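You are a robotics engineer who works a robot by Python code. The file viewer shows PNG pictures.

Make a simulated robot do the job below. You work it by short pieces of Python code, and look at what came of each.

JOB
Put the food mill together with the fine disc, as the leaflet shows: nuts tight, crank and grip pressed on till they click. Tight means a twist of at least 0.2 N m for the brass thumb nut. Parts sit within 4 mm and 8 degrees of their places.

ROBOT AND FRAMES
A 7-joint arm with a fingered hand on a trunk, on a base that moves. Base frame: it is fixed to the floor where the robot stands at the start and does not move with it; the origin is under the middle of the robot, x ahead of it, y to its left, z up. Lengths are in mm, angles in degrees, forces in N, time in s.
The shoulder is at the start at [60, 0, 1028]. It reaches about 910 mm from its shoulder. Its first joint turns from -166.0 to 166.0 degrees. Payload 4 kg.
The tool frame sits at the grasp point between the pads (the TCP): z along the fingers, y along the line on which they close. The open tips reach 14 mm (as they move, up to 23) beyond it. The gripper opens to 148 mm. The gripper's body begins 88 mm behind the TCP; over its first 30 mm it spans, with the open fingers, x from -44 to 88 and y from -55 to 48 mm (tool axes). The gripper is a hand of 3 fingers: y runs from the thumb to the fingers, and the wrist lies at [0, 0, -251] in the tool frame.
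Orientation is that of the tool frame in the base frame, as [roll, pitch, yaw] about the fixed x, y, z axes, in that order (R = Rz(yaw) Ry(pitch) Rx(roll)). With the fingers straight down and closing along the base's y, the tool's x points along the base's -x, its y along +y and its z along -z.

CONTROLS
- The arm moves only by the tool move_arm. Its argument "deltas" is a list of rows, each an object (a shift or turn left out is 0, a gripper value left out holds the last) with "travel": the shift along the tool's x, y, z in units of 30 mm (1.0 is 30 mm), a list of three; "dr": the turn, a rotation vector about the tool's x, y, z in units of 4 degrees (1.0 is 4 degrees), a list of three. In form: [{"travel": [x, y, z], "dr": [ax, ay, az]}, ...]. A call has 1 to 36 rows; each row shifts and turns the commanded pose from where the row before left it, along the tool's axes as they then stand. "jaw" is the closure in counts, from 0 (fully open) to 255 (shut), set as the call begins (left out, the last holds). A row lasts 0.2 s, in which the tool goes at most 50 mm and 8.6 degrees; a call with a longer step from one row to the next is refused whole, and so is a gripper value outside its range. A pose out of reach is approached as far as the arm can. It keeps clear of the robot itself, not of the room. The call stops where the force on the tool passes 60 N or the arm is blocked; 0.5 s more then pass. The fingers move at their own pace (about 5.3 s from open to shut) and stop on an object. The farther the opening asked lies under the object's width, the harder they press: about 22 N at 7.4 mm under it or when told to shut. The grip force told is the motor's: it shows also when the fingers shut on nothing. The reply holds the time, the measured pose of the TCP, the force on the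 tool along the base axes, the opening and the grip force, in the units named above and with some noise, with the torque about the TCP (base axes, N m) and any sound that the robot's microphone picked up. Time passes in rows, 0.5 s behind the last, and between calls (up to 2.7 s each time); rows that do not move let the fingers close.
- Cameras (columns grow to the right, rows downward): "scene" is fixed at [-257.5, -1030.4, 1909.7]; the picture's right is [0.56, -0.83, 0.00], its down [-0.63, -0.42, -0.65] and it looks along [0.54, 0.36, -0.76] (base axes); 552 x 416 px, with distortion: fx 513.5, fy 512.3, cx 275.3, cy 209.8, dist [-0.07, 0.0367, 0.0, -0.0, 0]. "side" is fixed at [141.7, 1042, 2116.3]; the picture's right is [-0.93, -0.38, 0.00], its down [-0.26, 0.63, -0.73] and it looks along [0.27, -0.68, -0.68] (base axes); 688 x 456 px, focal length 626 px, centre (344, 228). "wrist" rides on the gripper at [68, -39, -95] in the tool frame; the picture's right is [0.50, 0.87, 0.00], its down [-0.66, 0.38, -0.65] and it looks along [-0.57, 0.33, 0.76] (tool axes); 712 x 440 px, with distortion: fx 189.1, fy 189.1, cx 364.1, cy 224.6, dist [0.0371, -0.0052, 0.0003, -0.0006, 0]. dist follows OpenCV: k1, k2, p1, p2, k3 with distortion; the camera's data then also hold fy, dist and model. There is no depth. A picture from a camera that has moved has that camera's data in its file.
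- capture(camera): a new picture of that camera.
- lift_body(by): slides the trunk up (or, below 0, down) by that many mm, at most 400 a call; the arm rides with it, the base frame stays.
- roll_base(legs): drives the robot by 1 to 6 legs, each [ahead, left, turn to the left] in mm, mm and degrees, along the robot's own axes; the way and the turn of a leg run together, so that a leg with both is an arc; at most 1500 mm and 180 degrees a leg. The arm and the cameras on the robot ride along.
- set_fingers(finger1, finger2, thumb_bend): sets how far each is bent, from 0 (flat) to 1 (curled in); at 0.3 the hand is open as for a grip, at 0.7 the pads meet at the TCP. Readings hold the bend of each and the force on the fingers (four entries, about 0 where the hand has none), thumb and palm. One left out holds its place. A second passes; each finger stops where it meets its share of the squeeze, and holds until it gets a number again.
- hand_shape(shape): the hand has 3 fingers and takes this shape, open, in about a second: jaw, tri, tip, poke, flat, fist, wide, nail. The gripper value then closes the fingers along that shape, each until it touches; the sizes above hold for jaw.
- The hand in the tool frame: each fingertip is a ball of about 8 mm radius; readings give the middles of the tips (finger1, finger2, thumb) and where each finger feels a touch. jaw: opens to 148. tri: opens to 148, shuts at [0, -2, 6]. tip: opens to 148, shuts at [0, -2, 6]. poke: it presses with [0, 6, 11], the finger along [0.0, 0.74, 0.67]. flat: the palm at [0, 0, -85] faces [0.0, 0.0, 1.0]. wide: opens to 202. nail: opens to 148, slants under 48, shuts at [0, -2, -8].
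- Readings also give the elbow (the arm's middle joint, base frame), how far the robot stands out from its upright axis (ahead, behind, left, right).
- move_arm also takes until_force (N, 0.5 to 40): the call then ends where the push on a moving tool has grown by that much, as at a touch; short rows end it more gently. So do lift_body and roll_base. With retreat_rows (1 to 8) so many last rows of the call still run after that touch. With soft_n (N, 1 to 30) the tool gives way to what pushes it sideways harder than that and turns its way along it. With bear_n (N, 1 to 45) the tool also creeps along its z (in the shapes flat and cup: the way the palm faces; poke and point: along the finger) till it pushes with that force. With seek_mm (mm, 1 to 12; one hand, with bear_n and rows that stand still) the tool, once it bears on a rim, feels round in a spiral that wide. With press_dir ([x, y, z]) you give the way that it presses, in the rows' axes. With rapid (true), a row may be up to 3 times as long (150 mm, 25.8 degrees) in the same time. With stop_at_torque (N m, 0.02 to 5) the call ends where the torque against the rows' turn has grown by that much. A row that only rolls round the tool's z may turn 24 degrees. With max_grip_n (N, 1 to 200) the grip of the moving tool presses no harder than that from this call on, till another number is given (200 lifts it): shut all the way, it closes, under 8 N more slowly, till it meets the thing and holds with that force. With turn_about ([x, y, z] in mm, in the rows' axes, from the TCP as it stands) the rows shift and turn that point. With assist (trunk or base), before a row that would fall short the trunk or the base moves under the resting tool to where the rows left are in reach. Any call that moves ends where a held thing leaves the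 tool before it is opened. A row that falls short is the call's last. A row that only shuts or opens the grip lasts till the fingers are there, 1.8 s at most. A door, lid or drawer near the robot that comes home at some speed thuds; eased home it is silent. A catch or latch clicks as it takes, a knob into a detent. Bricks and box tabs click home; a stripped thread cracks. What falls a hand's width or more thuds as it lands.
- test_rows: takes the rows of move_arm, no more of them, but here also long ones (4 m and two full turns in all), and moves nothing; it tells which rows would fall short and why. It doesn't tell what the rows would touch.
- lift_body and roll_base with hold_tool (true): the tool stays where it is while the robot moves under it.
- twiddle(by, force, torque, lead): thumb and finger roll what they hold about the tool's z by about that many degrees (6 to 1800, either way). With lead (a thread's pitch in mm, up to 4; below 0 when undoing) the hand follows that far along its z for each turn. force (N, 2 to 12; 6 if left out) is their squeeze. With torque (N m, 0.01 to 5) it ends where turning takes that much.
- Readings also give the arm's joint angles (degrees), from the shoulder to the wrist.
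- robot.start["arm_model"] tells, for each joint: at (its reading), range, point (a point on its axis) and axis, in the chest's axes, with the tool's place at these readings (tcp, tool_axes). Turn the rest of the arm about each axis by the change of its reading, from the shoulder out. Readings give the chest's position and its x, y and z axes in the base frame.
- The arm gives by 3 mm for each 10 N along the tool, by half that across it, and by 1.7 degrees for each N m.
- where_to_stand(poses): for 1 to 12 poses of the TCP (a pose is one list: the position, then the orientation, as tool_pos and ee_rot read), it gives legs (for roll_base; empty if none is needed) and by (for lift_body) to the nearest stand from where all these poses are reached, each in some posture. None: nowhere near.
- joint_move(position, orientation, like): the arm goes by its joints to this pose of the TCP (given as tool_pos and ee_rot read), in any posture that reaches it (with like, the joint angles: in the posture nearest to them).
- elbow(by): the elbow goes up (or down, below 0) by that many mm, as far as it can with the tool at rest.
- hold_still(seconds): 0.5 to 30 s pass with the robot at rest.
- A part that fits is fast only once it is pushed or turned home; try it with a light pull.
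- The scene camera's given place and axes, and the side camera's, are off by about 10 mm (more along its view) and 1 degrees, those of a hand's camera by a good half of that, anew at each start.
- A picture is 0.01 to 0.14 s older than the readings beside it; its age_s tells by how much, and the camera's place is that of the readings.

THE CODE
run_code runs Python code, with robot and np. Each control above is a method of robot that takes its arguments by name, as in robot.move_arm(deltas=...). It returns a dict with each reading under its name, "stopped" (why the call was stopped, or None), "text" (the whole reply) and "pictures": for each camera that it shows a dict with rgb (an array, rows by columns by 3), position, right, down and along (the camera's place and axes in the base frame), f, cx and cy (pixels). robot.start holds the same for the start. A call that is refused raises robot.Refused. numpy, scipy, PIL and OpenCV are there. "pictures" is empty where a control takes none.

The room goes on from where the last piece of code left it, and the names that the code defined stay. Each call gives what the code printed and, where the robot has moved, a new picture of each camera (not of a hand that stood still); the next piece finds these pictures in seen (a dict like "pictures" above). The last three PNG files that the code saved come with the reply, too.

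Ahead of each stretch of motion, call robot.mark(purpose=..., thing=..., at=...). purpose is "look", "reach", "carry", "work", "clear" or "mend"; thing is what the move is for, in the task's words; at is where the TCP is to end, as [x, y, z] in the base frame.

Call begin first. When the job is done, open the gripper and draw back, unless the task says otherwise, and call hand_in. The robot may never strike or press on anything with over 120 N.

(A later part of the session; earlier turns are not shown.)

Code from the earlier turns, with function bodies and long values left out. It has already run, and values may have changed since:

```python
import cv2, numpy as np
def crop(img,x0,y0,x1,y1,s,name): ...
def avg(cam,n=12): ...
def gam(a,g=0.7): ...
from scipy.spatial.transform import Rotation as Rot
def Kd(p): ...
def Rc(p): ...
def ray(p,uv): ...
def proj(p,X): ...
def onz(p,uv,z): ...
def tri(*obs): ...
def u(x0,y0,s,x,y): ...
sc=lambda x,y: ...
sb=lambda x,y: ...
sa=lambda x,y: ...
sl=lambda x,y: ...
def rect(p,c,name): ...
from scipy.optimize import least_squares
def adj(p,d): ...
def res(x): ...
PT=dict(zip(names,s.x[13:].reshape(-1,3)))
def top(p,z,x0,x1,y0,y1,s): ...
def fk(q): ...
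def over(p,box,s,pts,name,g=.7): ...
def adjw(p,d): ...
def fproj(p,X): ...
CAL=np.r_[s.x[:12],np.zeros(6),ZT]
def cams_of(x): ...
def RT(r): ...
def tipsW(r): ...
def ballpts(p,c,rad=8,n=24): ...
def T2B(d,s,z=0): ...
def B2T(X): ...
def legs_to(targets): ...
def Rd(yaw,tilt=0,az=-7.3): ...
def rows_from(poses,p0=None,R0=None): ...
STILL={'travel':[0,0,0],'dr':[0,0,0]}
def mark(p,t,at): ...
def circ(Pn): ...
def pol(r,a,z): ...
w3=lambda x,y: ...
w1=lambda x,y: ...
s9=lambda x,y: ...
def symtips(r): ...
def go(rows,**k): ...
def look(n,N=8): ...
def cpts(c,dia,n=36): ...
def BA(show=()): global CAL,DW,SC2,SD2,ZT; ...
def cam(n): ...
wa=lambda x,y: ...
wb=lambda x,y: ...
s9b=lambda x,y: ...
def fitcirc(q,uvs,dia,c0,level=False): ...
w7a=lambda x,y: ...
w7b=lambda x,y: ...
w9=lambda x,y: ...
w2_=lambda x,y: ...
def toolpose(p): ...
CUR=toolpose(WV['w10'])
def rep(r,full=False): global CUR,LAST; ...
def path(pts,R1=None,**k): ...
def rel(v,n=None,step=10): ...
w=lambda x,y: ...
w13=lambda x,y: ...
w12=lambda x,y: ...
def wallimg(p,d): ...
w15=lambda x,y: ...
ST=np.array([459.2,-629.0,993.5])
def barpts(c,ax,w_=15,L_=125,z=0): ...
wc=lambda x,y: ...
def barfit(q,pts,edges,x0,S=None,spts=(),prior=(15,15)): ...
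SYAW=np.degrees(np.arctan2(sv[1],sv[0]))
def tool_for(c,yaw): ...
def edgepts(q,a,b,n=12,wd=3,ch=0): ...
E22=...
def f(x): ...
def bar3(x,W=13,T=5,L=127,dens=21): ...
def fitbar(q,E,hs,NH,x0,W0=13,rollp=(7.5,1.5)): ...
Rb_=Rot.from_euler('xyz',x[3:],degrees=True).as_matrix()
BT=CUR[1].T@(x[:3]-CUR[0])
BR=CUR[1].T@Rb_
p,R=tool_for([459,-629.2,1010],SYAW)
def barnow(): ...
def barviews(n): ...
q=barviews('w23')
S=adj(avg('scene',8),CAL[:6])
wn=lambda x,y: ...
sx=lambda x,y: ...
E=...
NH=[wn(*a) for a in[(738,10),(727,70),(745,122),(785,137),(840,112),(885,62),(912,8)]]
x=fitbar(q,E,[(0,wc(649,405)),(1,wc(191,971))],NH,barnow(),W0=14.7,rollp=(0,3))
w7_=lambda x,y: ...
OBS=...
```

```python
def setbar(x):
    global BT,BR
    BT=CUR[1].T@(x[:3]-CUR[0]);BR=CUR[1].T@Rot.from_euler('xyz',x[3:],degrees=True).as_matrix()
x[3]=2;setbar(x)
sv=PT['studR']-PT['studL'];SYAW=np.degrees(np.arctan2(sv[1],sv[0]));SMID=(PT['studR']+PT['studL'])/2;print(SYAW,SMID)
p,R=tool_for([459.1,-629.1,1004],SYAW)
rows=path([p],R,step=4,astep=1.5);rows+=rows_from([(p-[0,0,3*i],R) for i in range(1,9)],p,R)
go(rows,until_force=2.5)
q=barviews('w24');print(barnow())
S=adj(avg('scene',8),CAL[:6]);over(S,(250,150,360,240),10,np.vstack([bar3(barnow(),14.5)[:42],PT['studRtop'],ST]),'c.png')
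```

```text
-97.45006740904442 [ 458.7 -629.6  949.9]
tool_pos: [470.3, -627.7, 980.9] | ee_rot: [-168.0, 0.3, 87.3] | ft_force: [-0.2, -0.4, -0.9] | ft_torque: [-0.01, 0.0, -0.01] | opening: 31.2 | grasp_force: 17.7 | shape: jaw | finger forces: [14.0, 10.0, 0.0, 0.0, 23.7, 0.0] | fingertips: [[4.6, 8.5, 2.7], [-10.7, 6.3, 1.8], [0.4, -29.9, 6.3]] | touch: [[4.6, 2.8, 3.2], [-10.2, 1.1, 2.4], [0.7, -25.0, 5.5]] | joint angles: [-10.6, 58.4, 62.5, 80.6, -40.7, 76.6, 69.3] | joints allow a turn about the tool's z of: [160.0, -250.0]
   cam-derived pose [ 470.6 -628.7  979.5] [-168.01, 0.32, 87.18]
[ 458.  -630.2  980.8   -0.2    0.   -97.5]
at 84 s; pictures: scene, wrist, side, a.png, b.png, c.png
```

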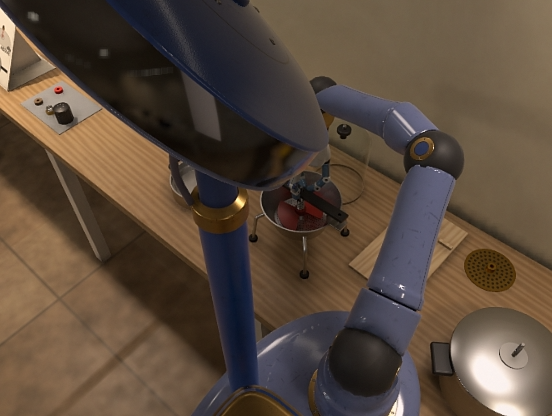

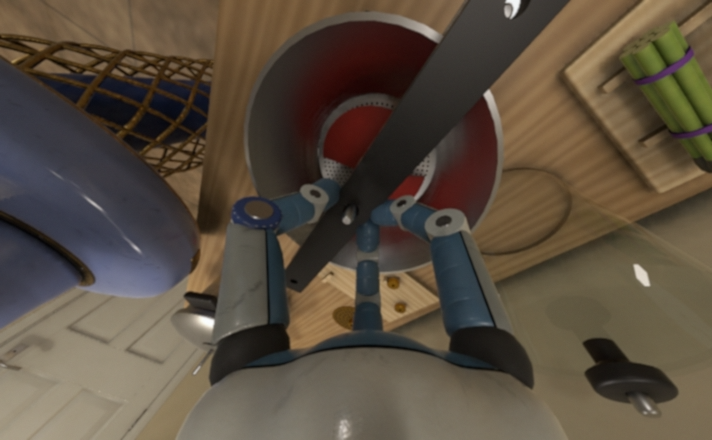

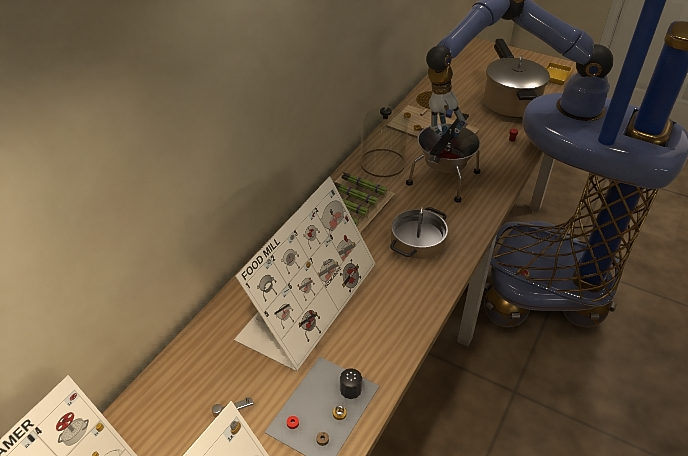

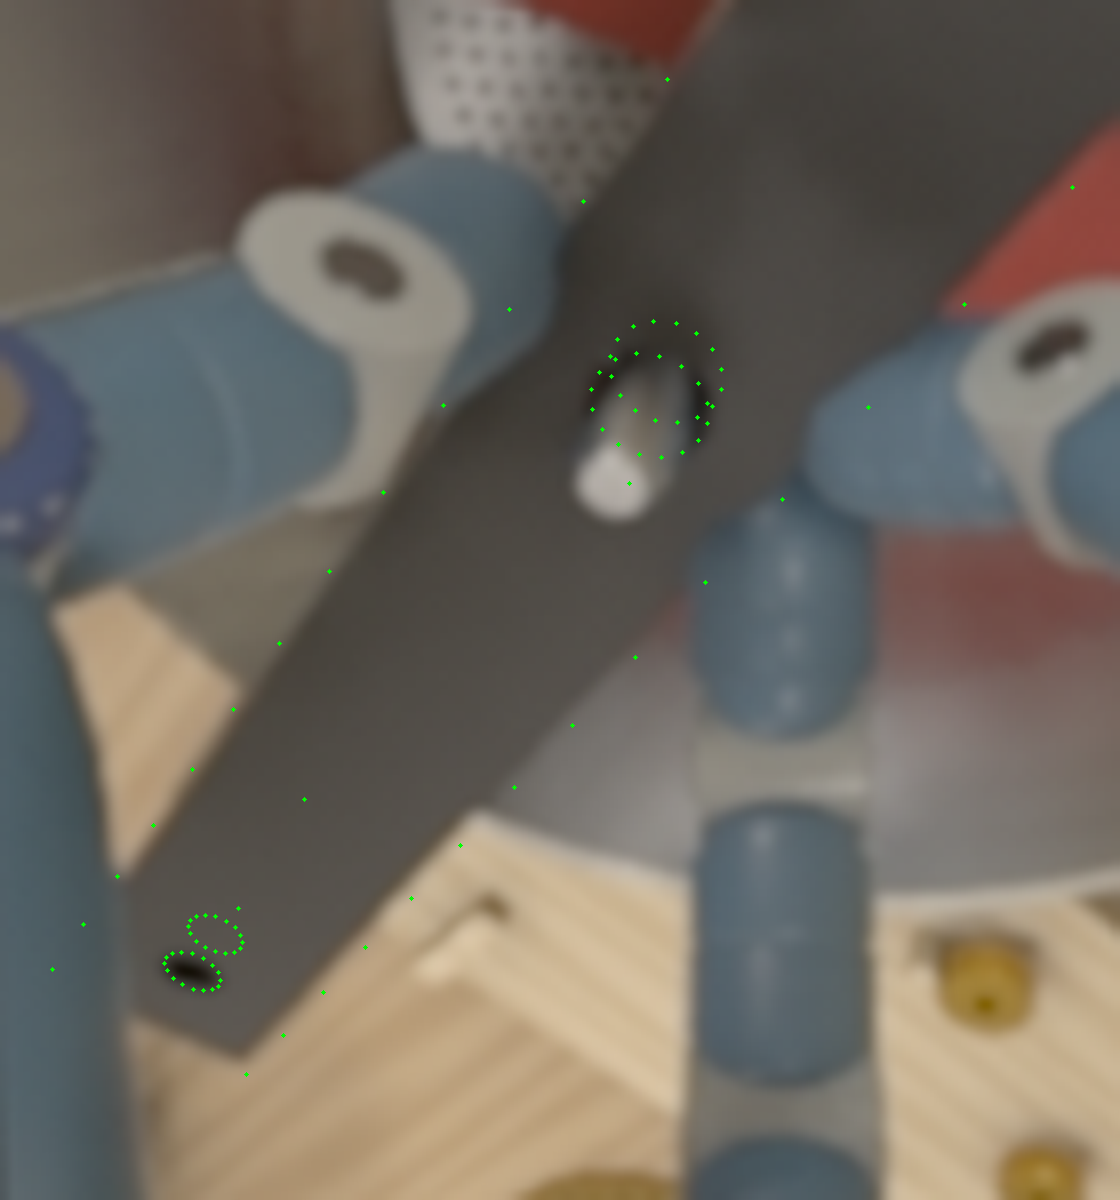

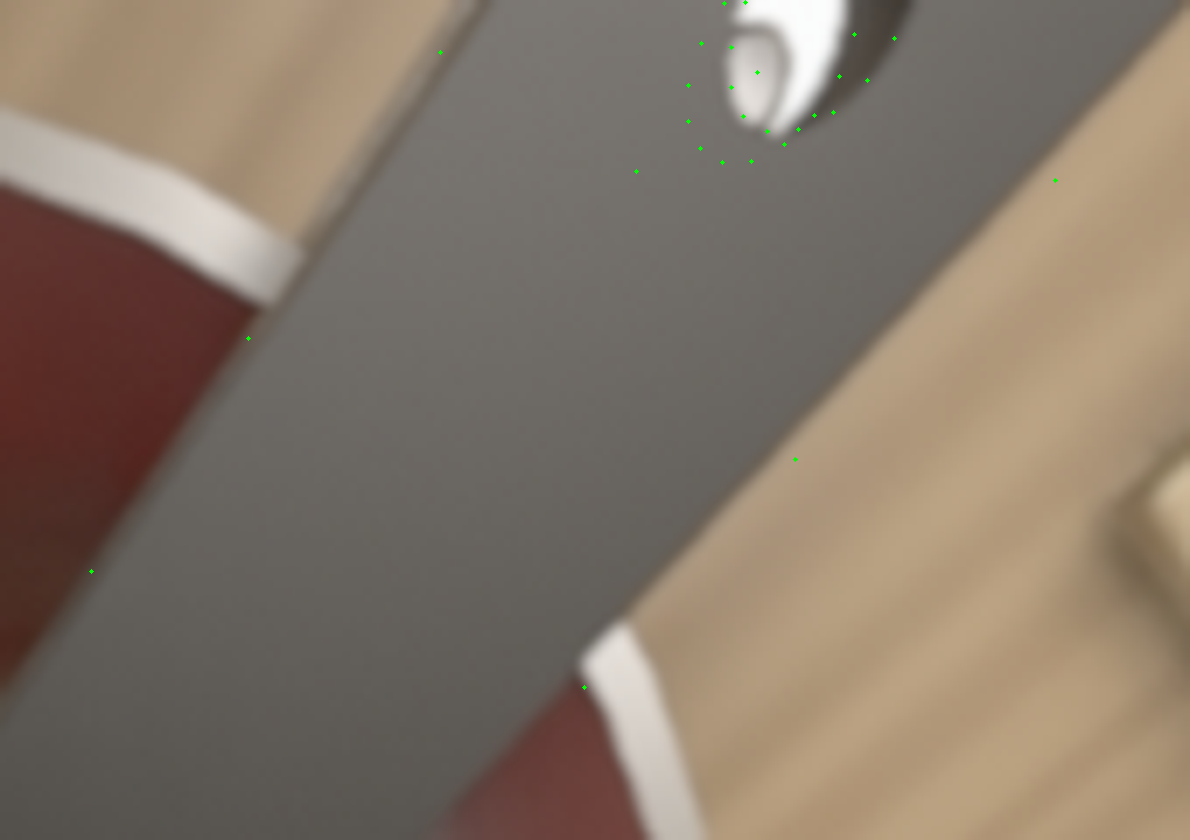

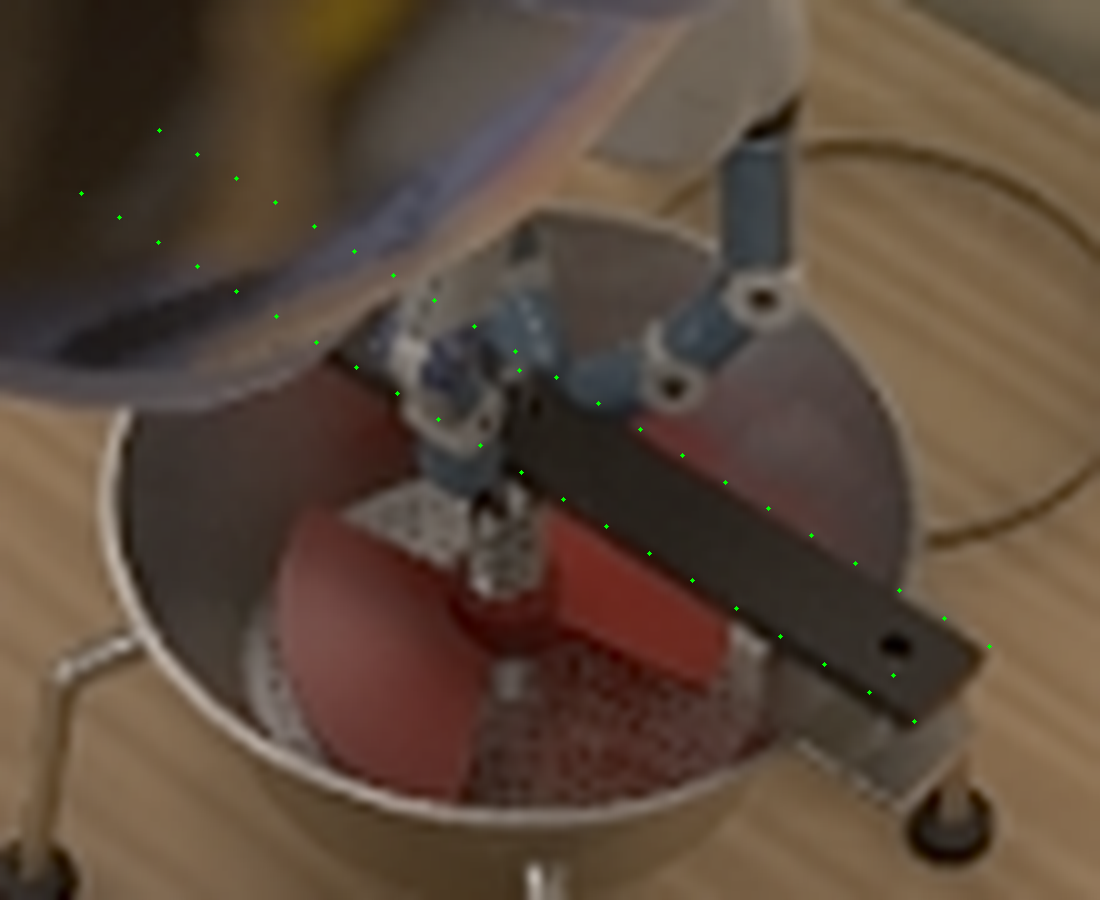

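```python
go(rel([.6,.6,-3],1)+rel([0,0,-10],4),until_force=2.5)
q=barviews('w25');print(barnow())
S=adj(avg('scene',8),CAL[:6]);over(S,(250,150,360,240),10,np.vstack([bar3(barnow(),14.5)[:42],PT['studRtop'],ST]),'c.png')
```

```text
tool_pos: [470.1, -626.9, 968.0] | ee_rot: [-168.0, 0.3, 87.3] | ft_force: [0.3, 0.4, -0.9] | ft_torque: [0.03, 0.0, -0.02] | opening: 31.2 | grasp_force: 18.3 | shape: jaw | finger forces: [13.9, 9.9, 0.0, 0.0, 23.7, 0.0] | fingertips: [[4.6, 8.5, 2.7], [-10.7, 6.3, 1.8], [0.4, -29.9, 6.3]] | touch: [[4.0, 2.8, 2.5], [-11.0, 2.1, 1.9], [-0.7, -25.0, 6.1]] | joint angles: [-11.0, 59.3, 61.5, 80.9, -41.3, 75.3, 69.3] | joints allow a turn about the tool's z of: [160.0, -250.0]
   cam-derived pose [ 471.  -627.   965.8] [-167.98, 0.33, 87.25]
[ 458.4 -628.5  967.1   -0.2    0.   -97.5]
at 85 s; pictures: scene, wrist, side, a.png, b.png, c.png
```

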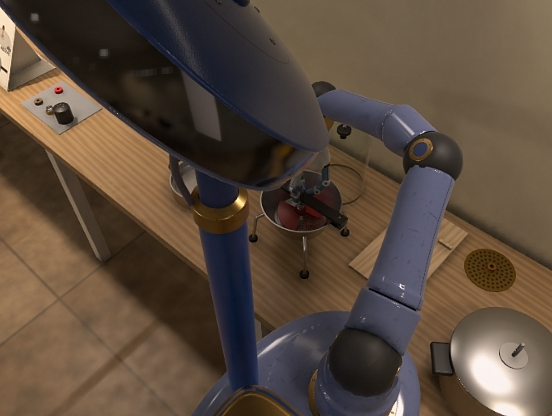

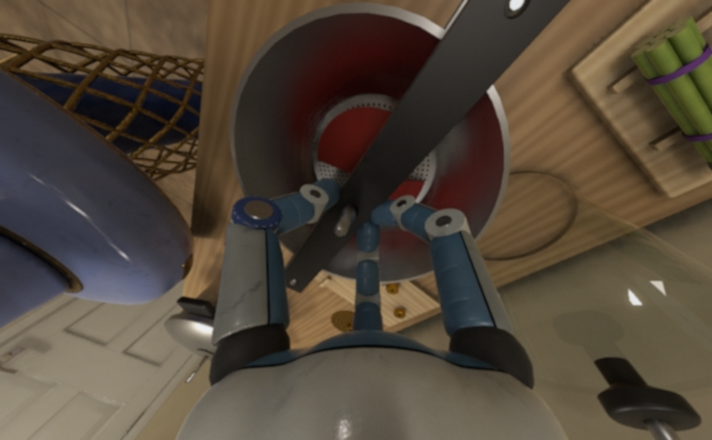

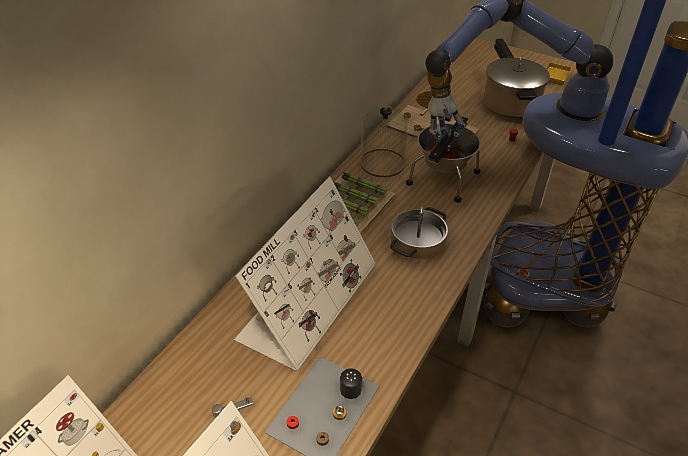

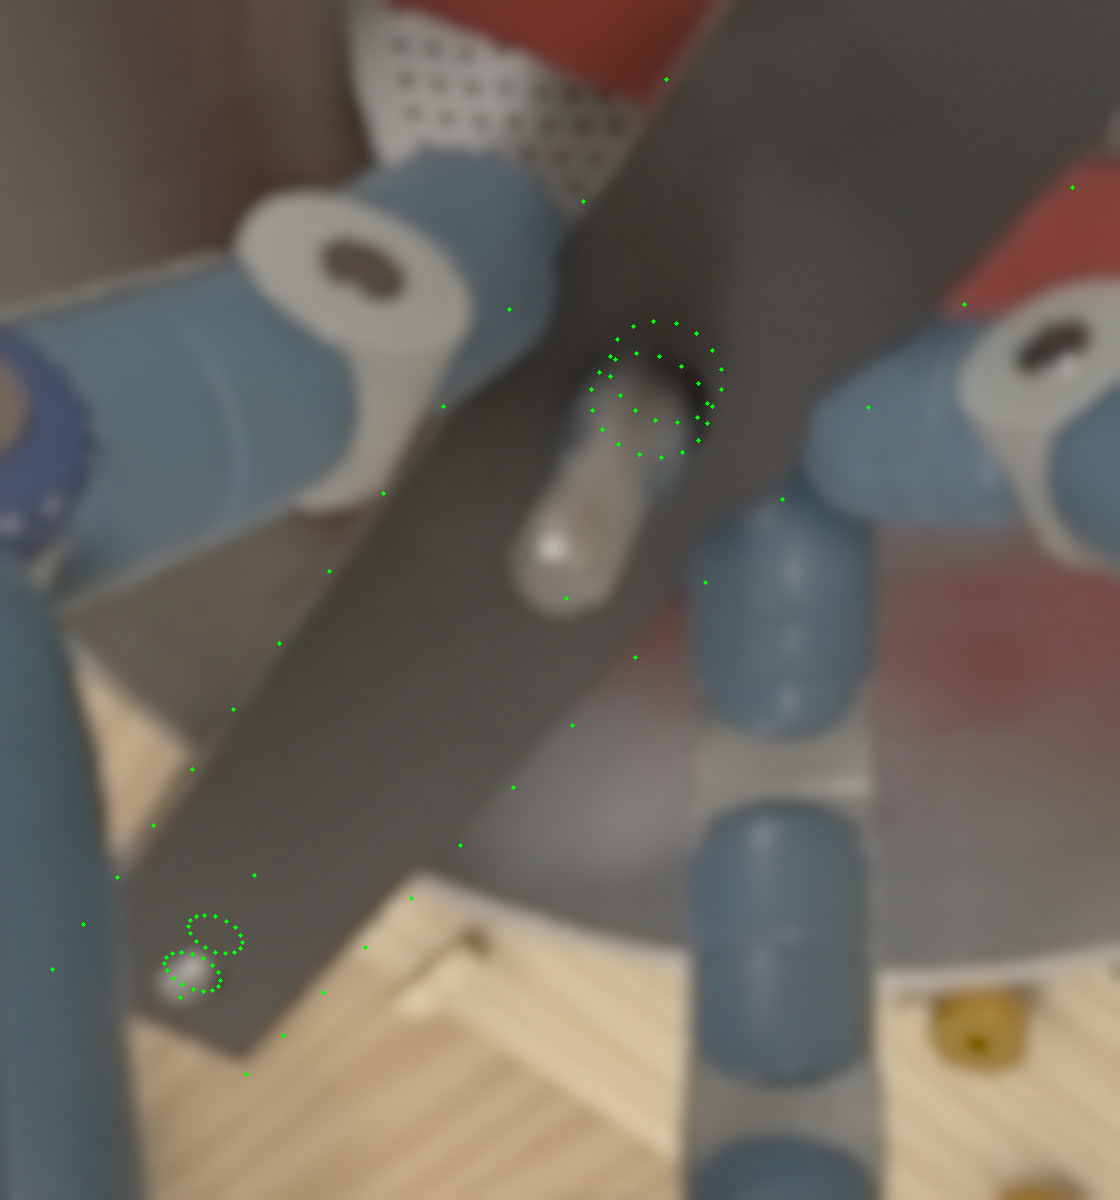

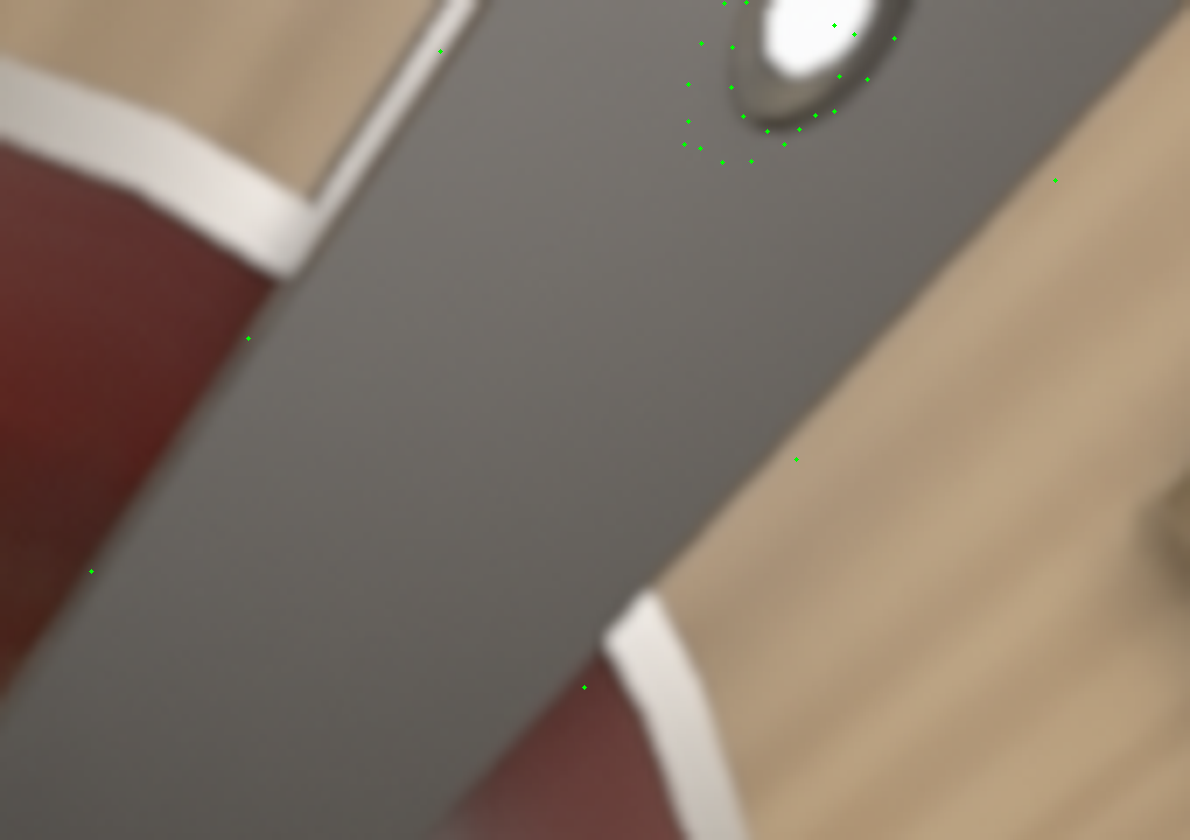

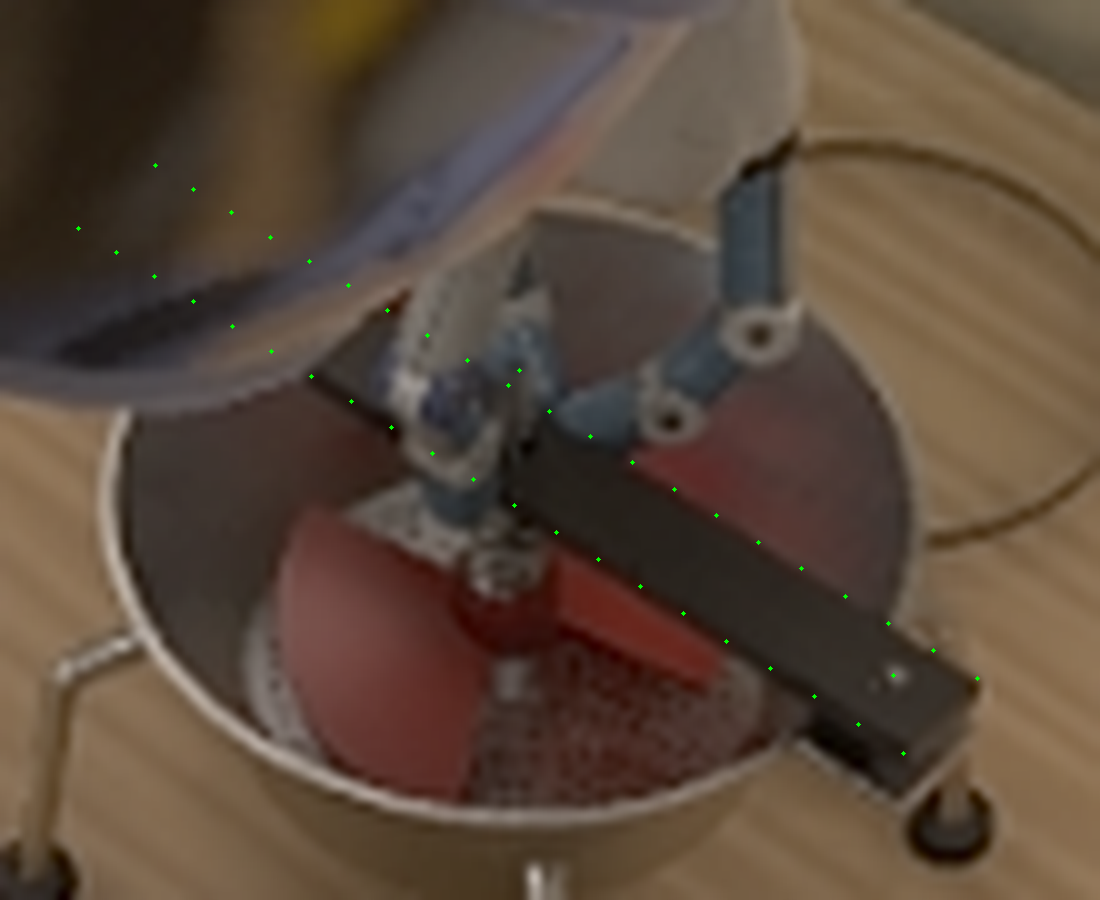

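```python
go(rel([0,-.3,-15],6),until_force=3)
q=barviews('w26');print(barnow())
```

```text
tool_pos: [470.9, -627.5, 957.0] | ee_rot: [-168.0, 0.3, 87.3] | ft_force: [0.2, -0.7, 1.0] | ft_torque: [-0.02, -0.01, 0.01] | opening: 31.0 | grasp_force: 18.1 | shape: jaw | finger forces: [13.8, 10.5, 0.0, 0.0, 24.0, 0.1] | fingertips: [[4.1, 7.6, 1.6], [-10.7, 6.3, 1.8], [0.4, -29.9, 6.3]] | touch: [[5.0, 2.2, 2.7], [-11.2, 1.7, 1.9], [-0.8, -25.9, 5.7]] | joint angles: [-11.3, 59.9, 60.6, 81.2, -41.6, 74.1, 69.2] | joints allow a turn about the tool's z of: [160.0, -250.0] | stopped in row 6: the force on the tool changed by as much as was asked; the commanded pose now lies on the row's line, as far along as the tool got
   cam-derived pose [ 471.5 -627.5  957.7] [-168.03, 0.34, 87.2]
[ 458.8 -628.9  958.9   -0.2   -0.   -97.5]
at 87 s; pictures: scene, wrist, side, a.png, b.png
```

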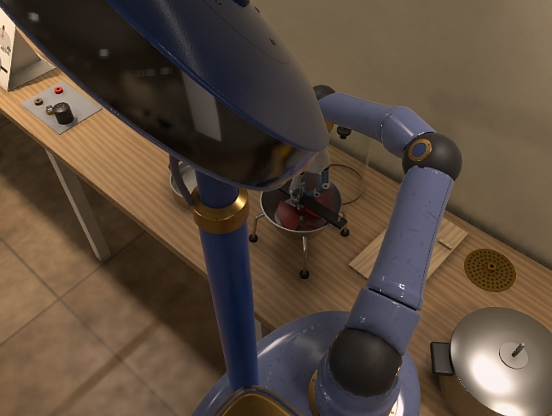

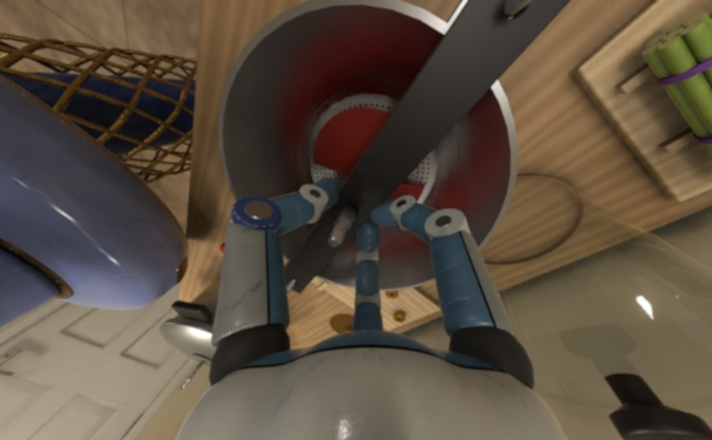

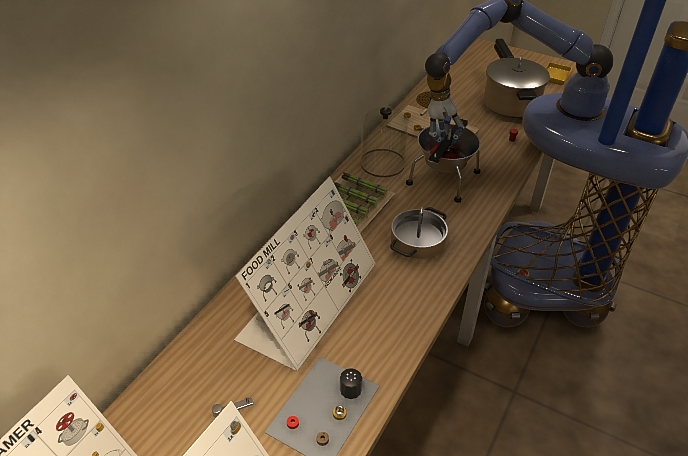

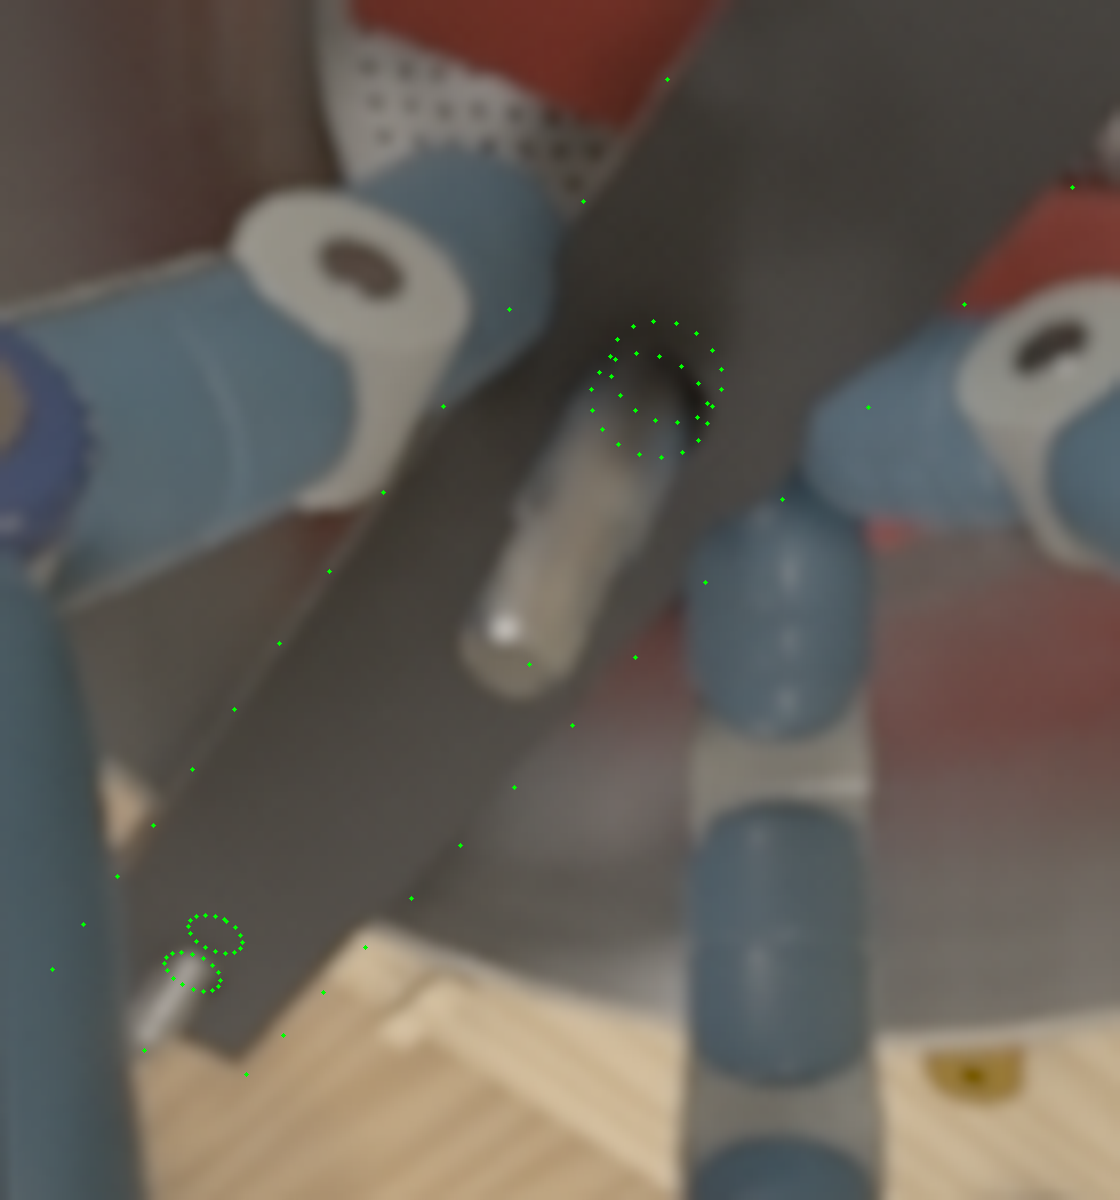

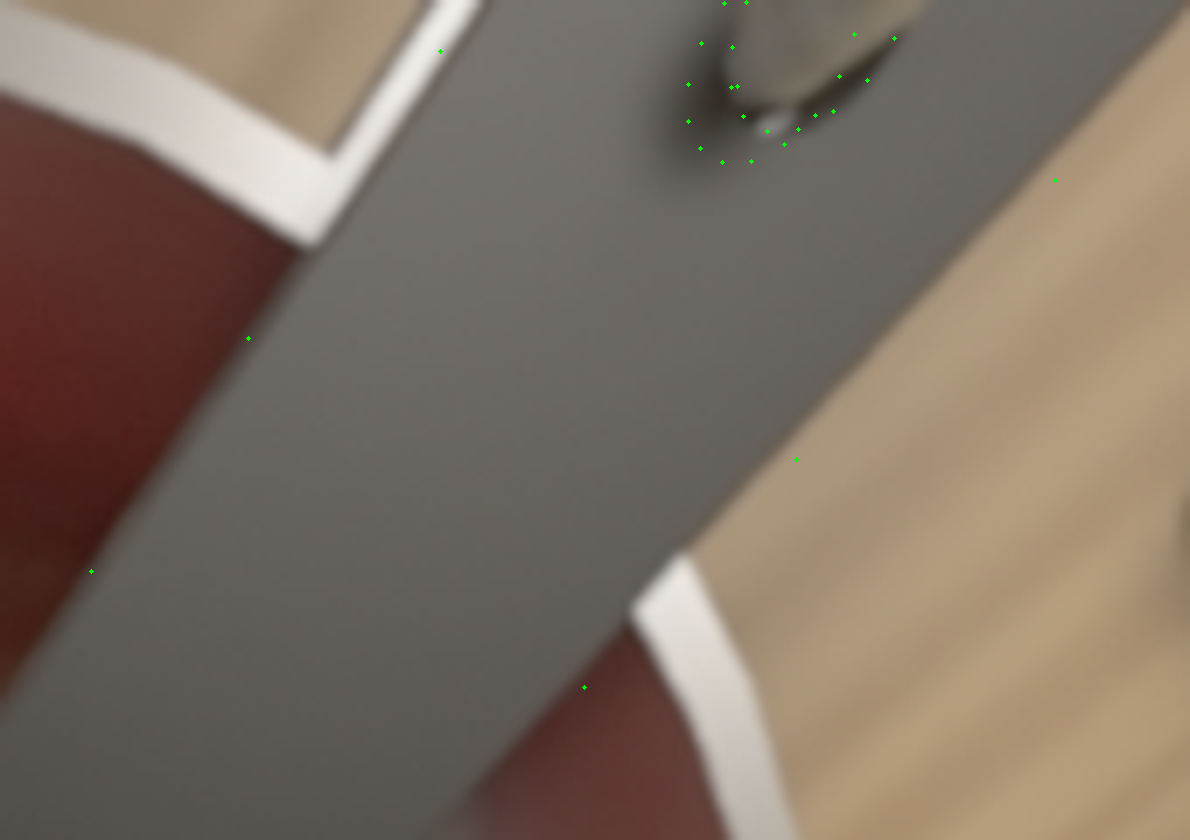

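```python
mark('clear','crossbar',[466,-628,1035])
rep(robot.move_arm(deltas=[STILL],jaw=135))
go(path([CUR[0]+[0,0,30],[466,-632,1035]],Rd(87),step=30,rspan=(.3,1)))
q=look('w27');over(q,(230,0,520,290),4,np.vstack([bar3(np.r_[SMID[:2],957.5,0,0,SYAW],14.5,6)[:42]]+[PT[k] for k in('studLtop','studRtop','st')]),'a.png',.6)
q8=cam('w8');over(q8,(0,170,120,260),10,[PT['studL']+[0,0,k] for k in range(0,21,2)],'b.png',.8)
peg=tri((cam('w10'),w2_(538,170)),(cam('w16'),w2_(462,216)));d=peg[0]-PT['nut1'];print('peg',peg,np.degrees(np.arctan2(d[1],d[0])),np.hypot(*d[:2]))
over(cam('w17'),(185,85,285,165),10,np.vstack([cpts(PT['nut1'],32),cpts(PT['nut1']-[0,0,14],32)]),'c.png')
```

```text
tool_pos: [470.8, -627.6, 956.9] | ee_rot: [-168.0, 0.3, 87.3] | ft_force: [-0.2, 0.5, -0.5] | mean force: [0.03, -0.06, 0.06] | ft_torque: [0.04, -0.01, 0.03] | opening: 69.9 | grasp_force: 0.1 | shape: jaw | finger forces: [0.1, 0.0, 0.0, 0.1, 0.1, 0.0] | fingertips: [[36.3, 21.4, 5.2], [-36.6, 20.7, 6.1], [0.0, -43.8, 6.6]] | joint angles: [-11.2, 59.9, 60.6, 81.2, -41.5, 74.1, 69.2] | joints allow a turn about the tool's z of: [160.0, -250.0]
   cam-derived pose [ 471.4 -627.5  957.6] [-168.0, 0.34, 87.19]
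tool_pos: [464.2, -632.3, 1034.5] | ee_rot: [179.9, -0.1, 87.1] | ft_force: [-0.5, 0.0, -0.1] | ft_torque: [-0.03, 0.0, 0.02] | opening: 70.0 | grasp_force: 0.0 | shape: jaw | finger forces: [0.0, 0.1, 0.0, 0.0, 0.0, 0.1] | fingertips: [[36.3, 21.4, 5.2], [-37.0, 20.5, 5.6], [0.0, -43.8, 6.6]] | joint angles: [-8.4, 46.2, 64.4, 90.1, -43.3, 71.6, 75.3] | joints allow a turn about the tool's z of: [120.0, -260.0]
   cam-derived pose [ 465.4 -631.5 1034.5] [179.85, -0.15, 87.15]
peg (array([ 603.6, -854.4,  824.6]), [0.3, 0.3]) -174.1427354714609 18.379605105834724
at 90 s; pictures: scene, wrist, side, a.png, b.png, c.png
```

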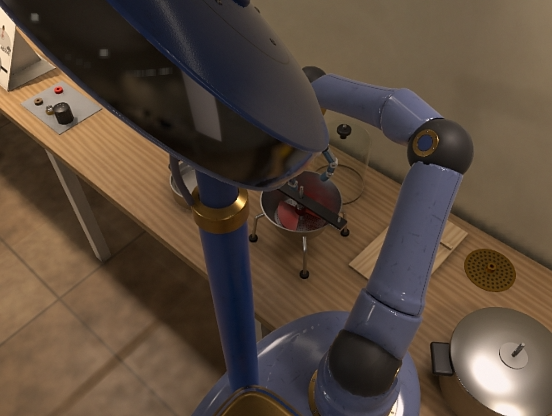

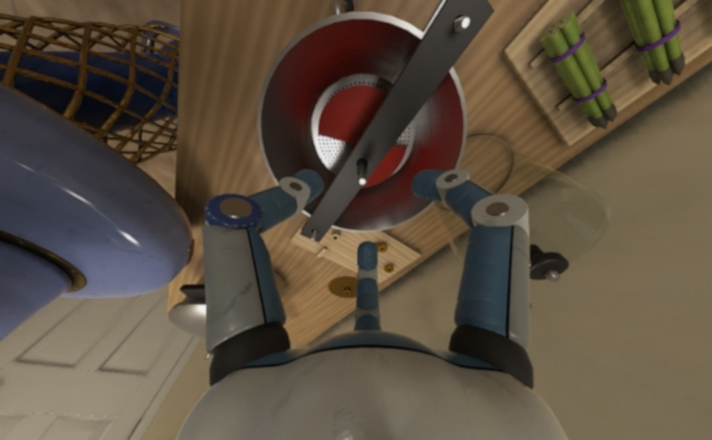

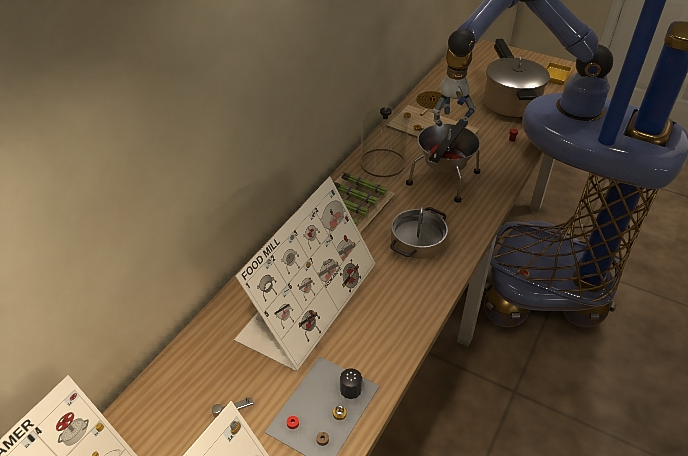

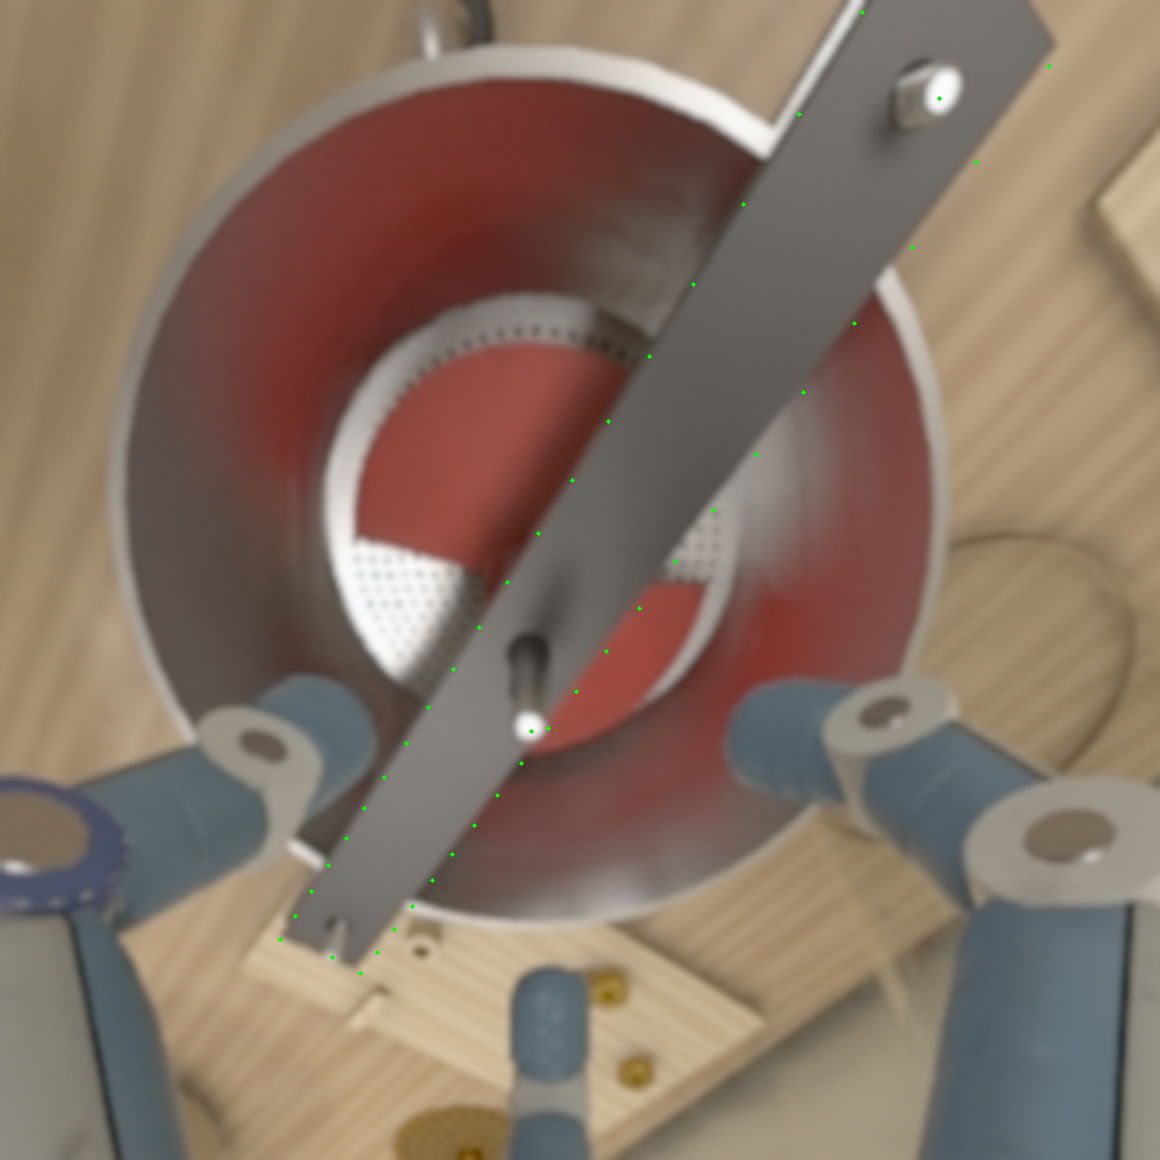

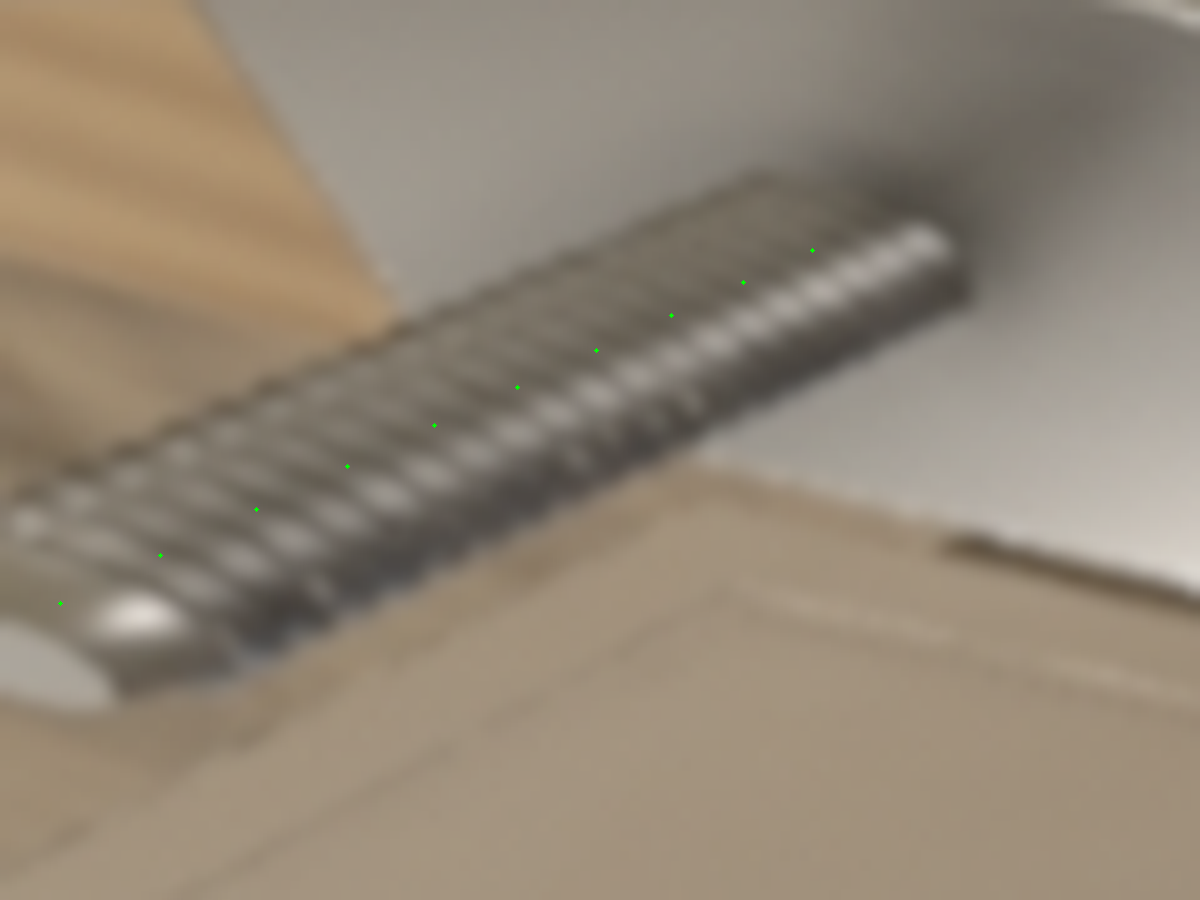

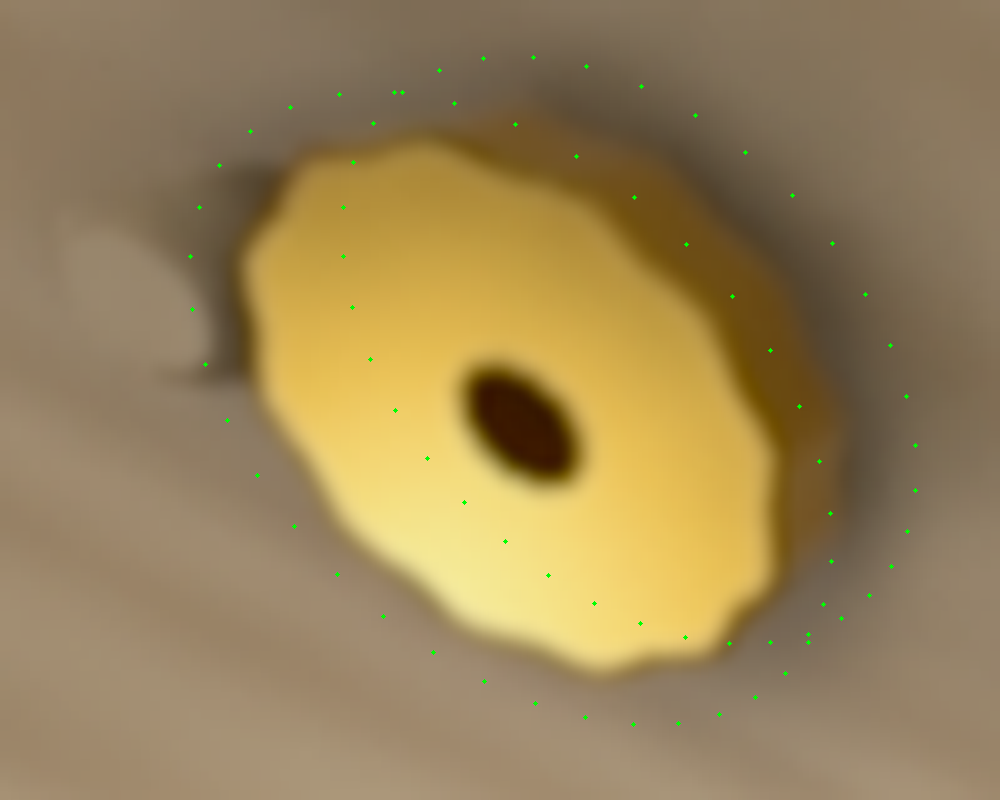

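```python
N1=PT['nut1'].copy();Rn=Rd(156)
mark('reach','brass thumb nut',[*N1[:2],828])
rep(robot.hand_shape(shape='tip'))
go(path([T2B(370,-740,1010),[*N1[:2],930],[*N1[:2],852]],Rn,step=30,blend=60,rspan=(0,.8)),jaw=182)
q=look('w28');over(q,(290,120,450,280),7,np.vstack([cpts(N1,26.5),N1]),'a.png',.7)
```

```text
tool_pos: [464.0, -632.3, 1034.3] | ee_rot: [180.0, -0.1, 87.1] | ft_force: [0.4, -0.2, 0.6] | ft_torque: [0.01, 0.01, 0.0] | opening: 140.5 | grasp_force: 0.0 | shape: tip | finger forces: [0.1, 0.0, 0.0, 0.0, 0.0, 0.0] | fingertips: [[69.6, 41.9, 5.2], [-70.1, 41.1, 6.2], [-0.3, -82.2, 6.2]] | joint angles: [-8.4, 46.2, 64.4, 90.0, -43.3, 71.7, 75.3]
   cam-derived pose [ 465.2 -631.5 1034.4] [179.9, -0.12, 87.15]
tool_pos: [621.6, -853.3, 851.5] | ee_rot: [-180.0, -0.1, 156.0] | ft_force: [0.1, 0.0, 0.3] | ft_torque: [-0.01, -0.02, -0.01] | opening: 43.5 | grasp_force: 0.1 | shape: tip | finger forces: [0.0, 0.1, 0.1, 0.0, 0.1, 0.1] | fingertips: [[25.6, 14.5, 6.2], [-25.0, 14.6, 5.0], [-0.1, -30.4, 6.8]] | joint angles: [16.1, 73.5, 62.7, 83.0, -68.4, 66.4, -15.3] | joints allow a turn about the tool's z of: [260.0, -160.0]
   cam-derived pose [ 623.  -852.2  852.4] [179.98, -0.13, 155.89]
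at 95 s; pictures: scene, wrist, side, a.png
```

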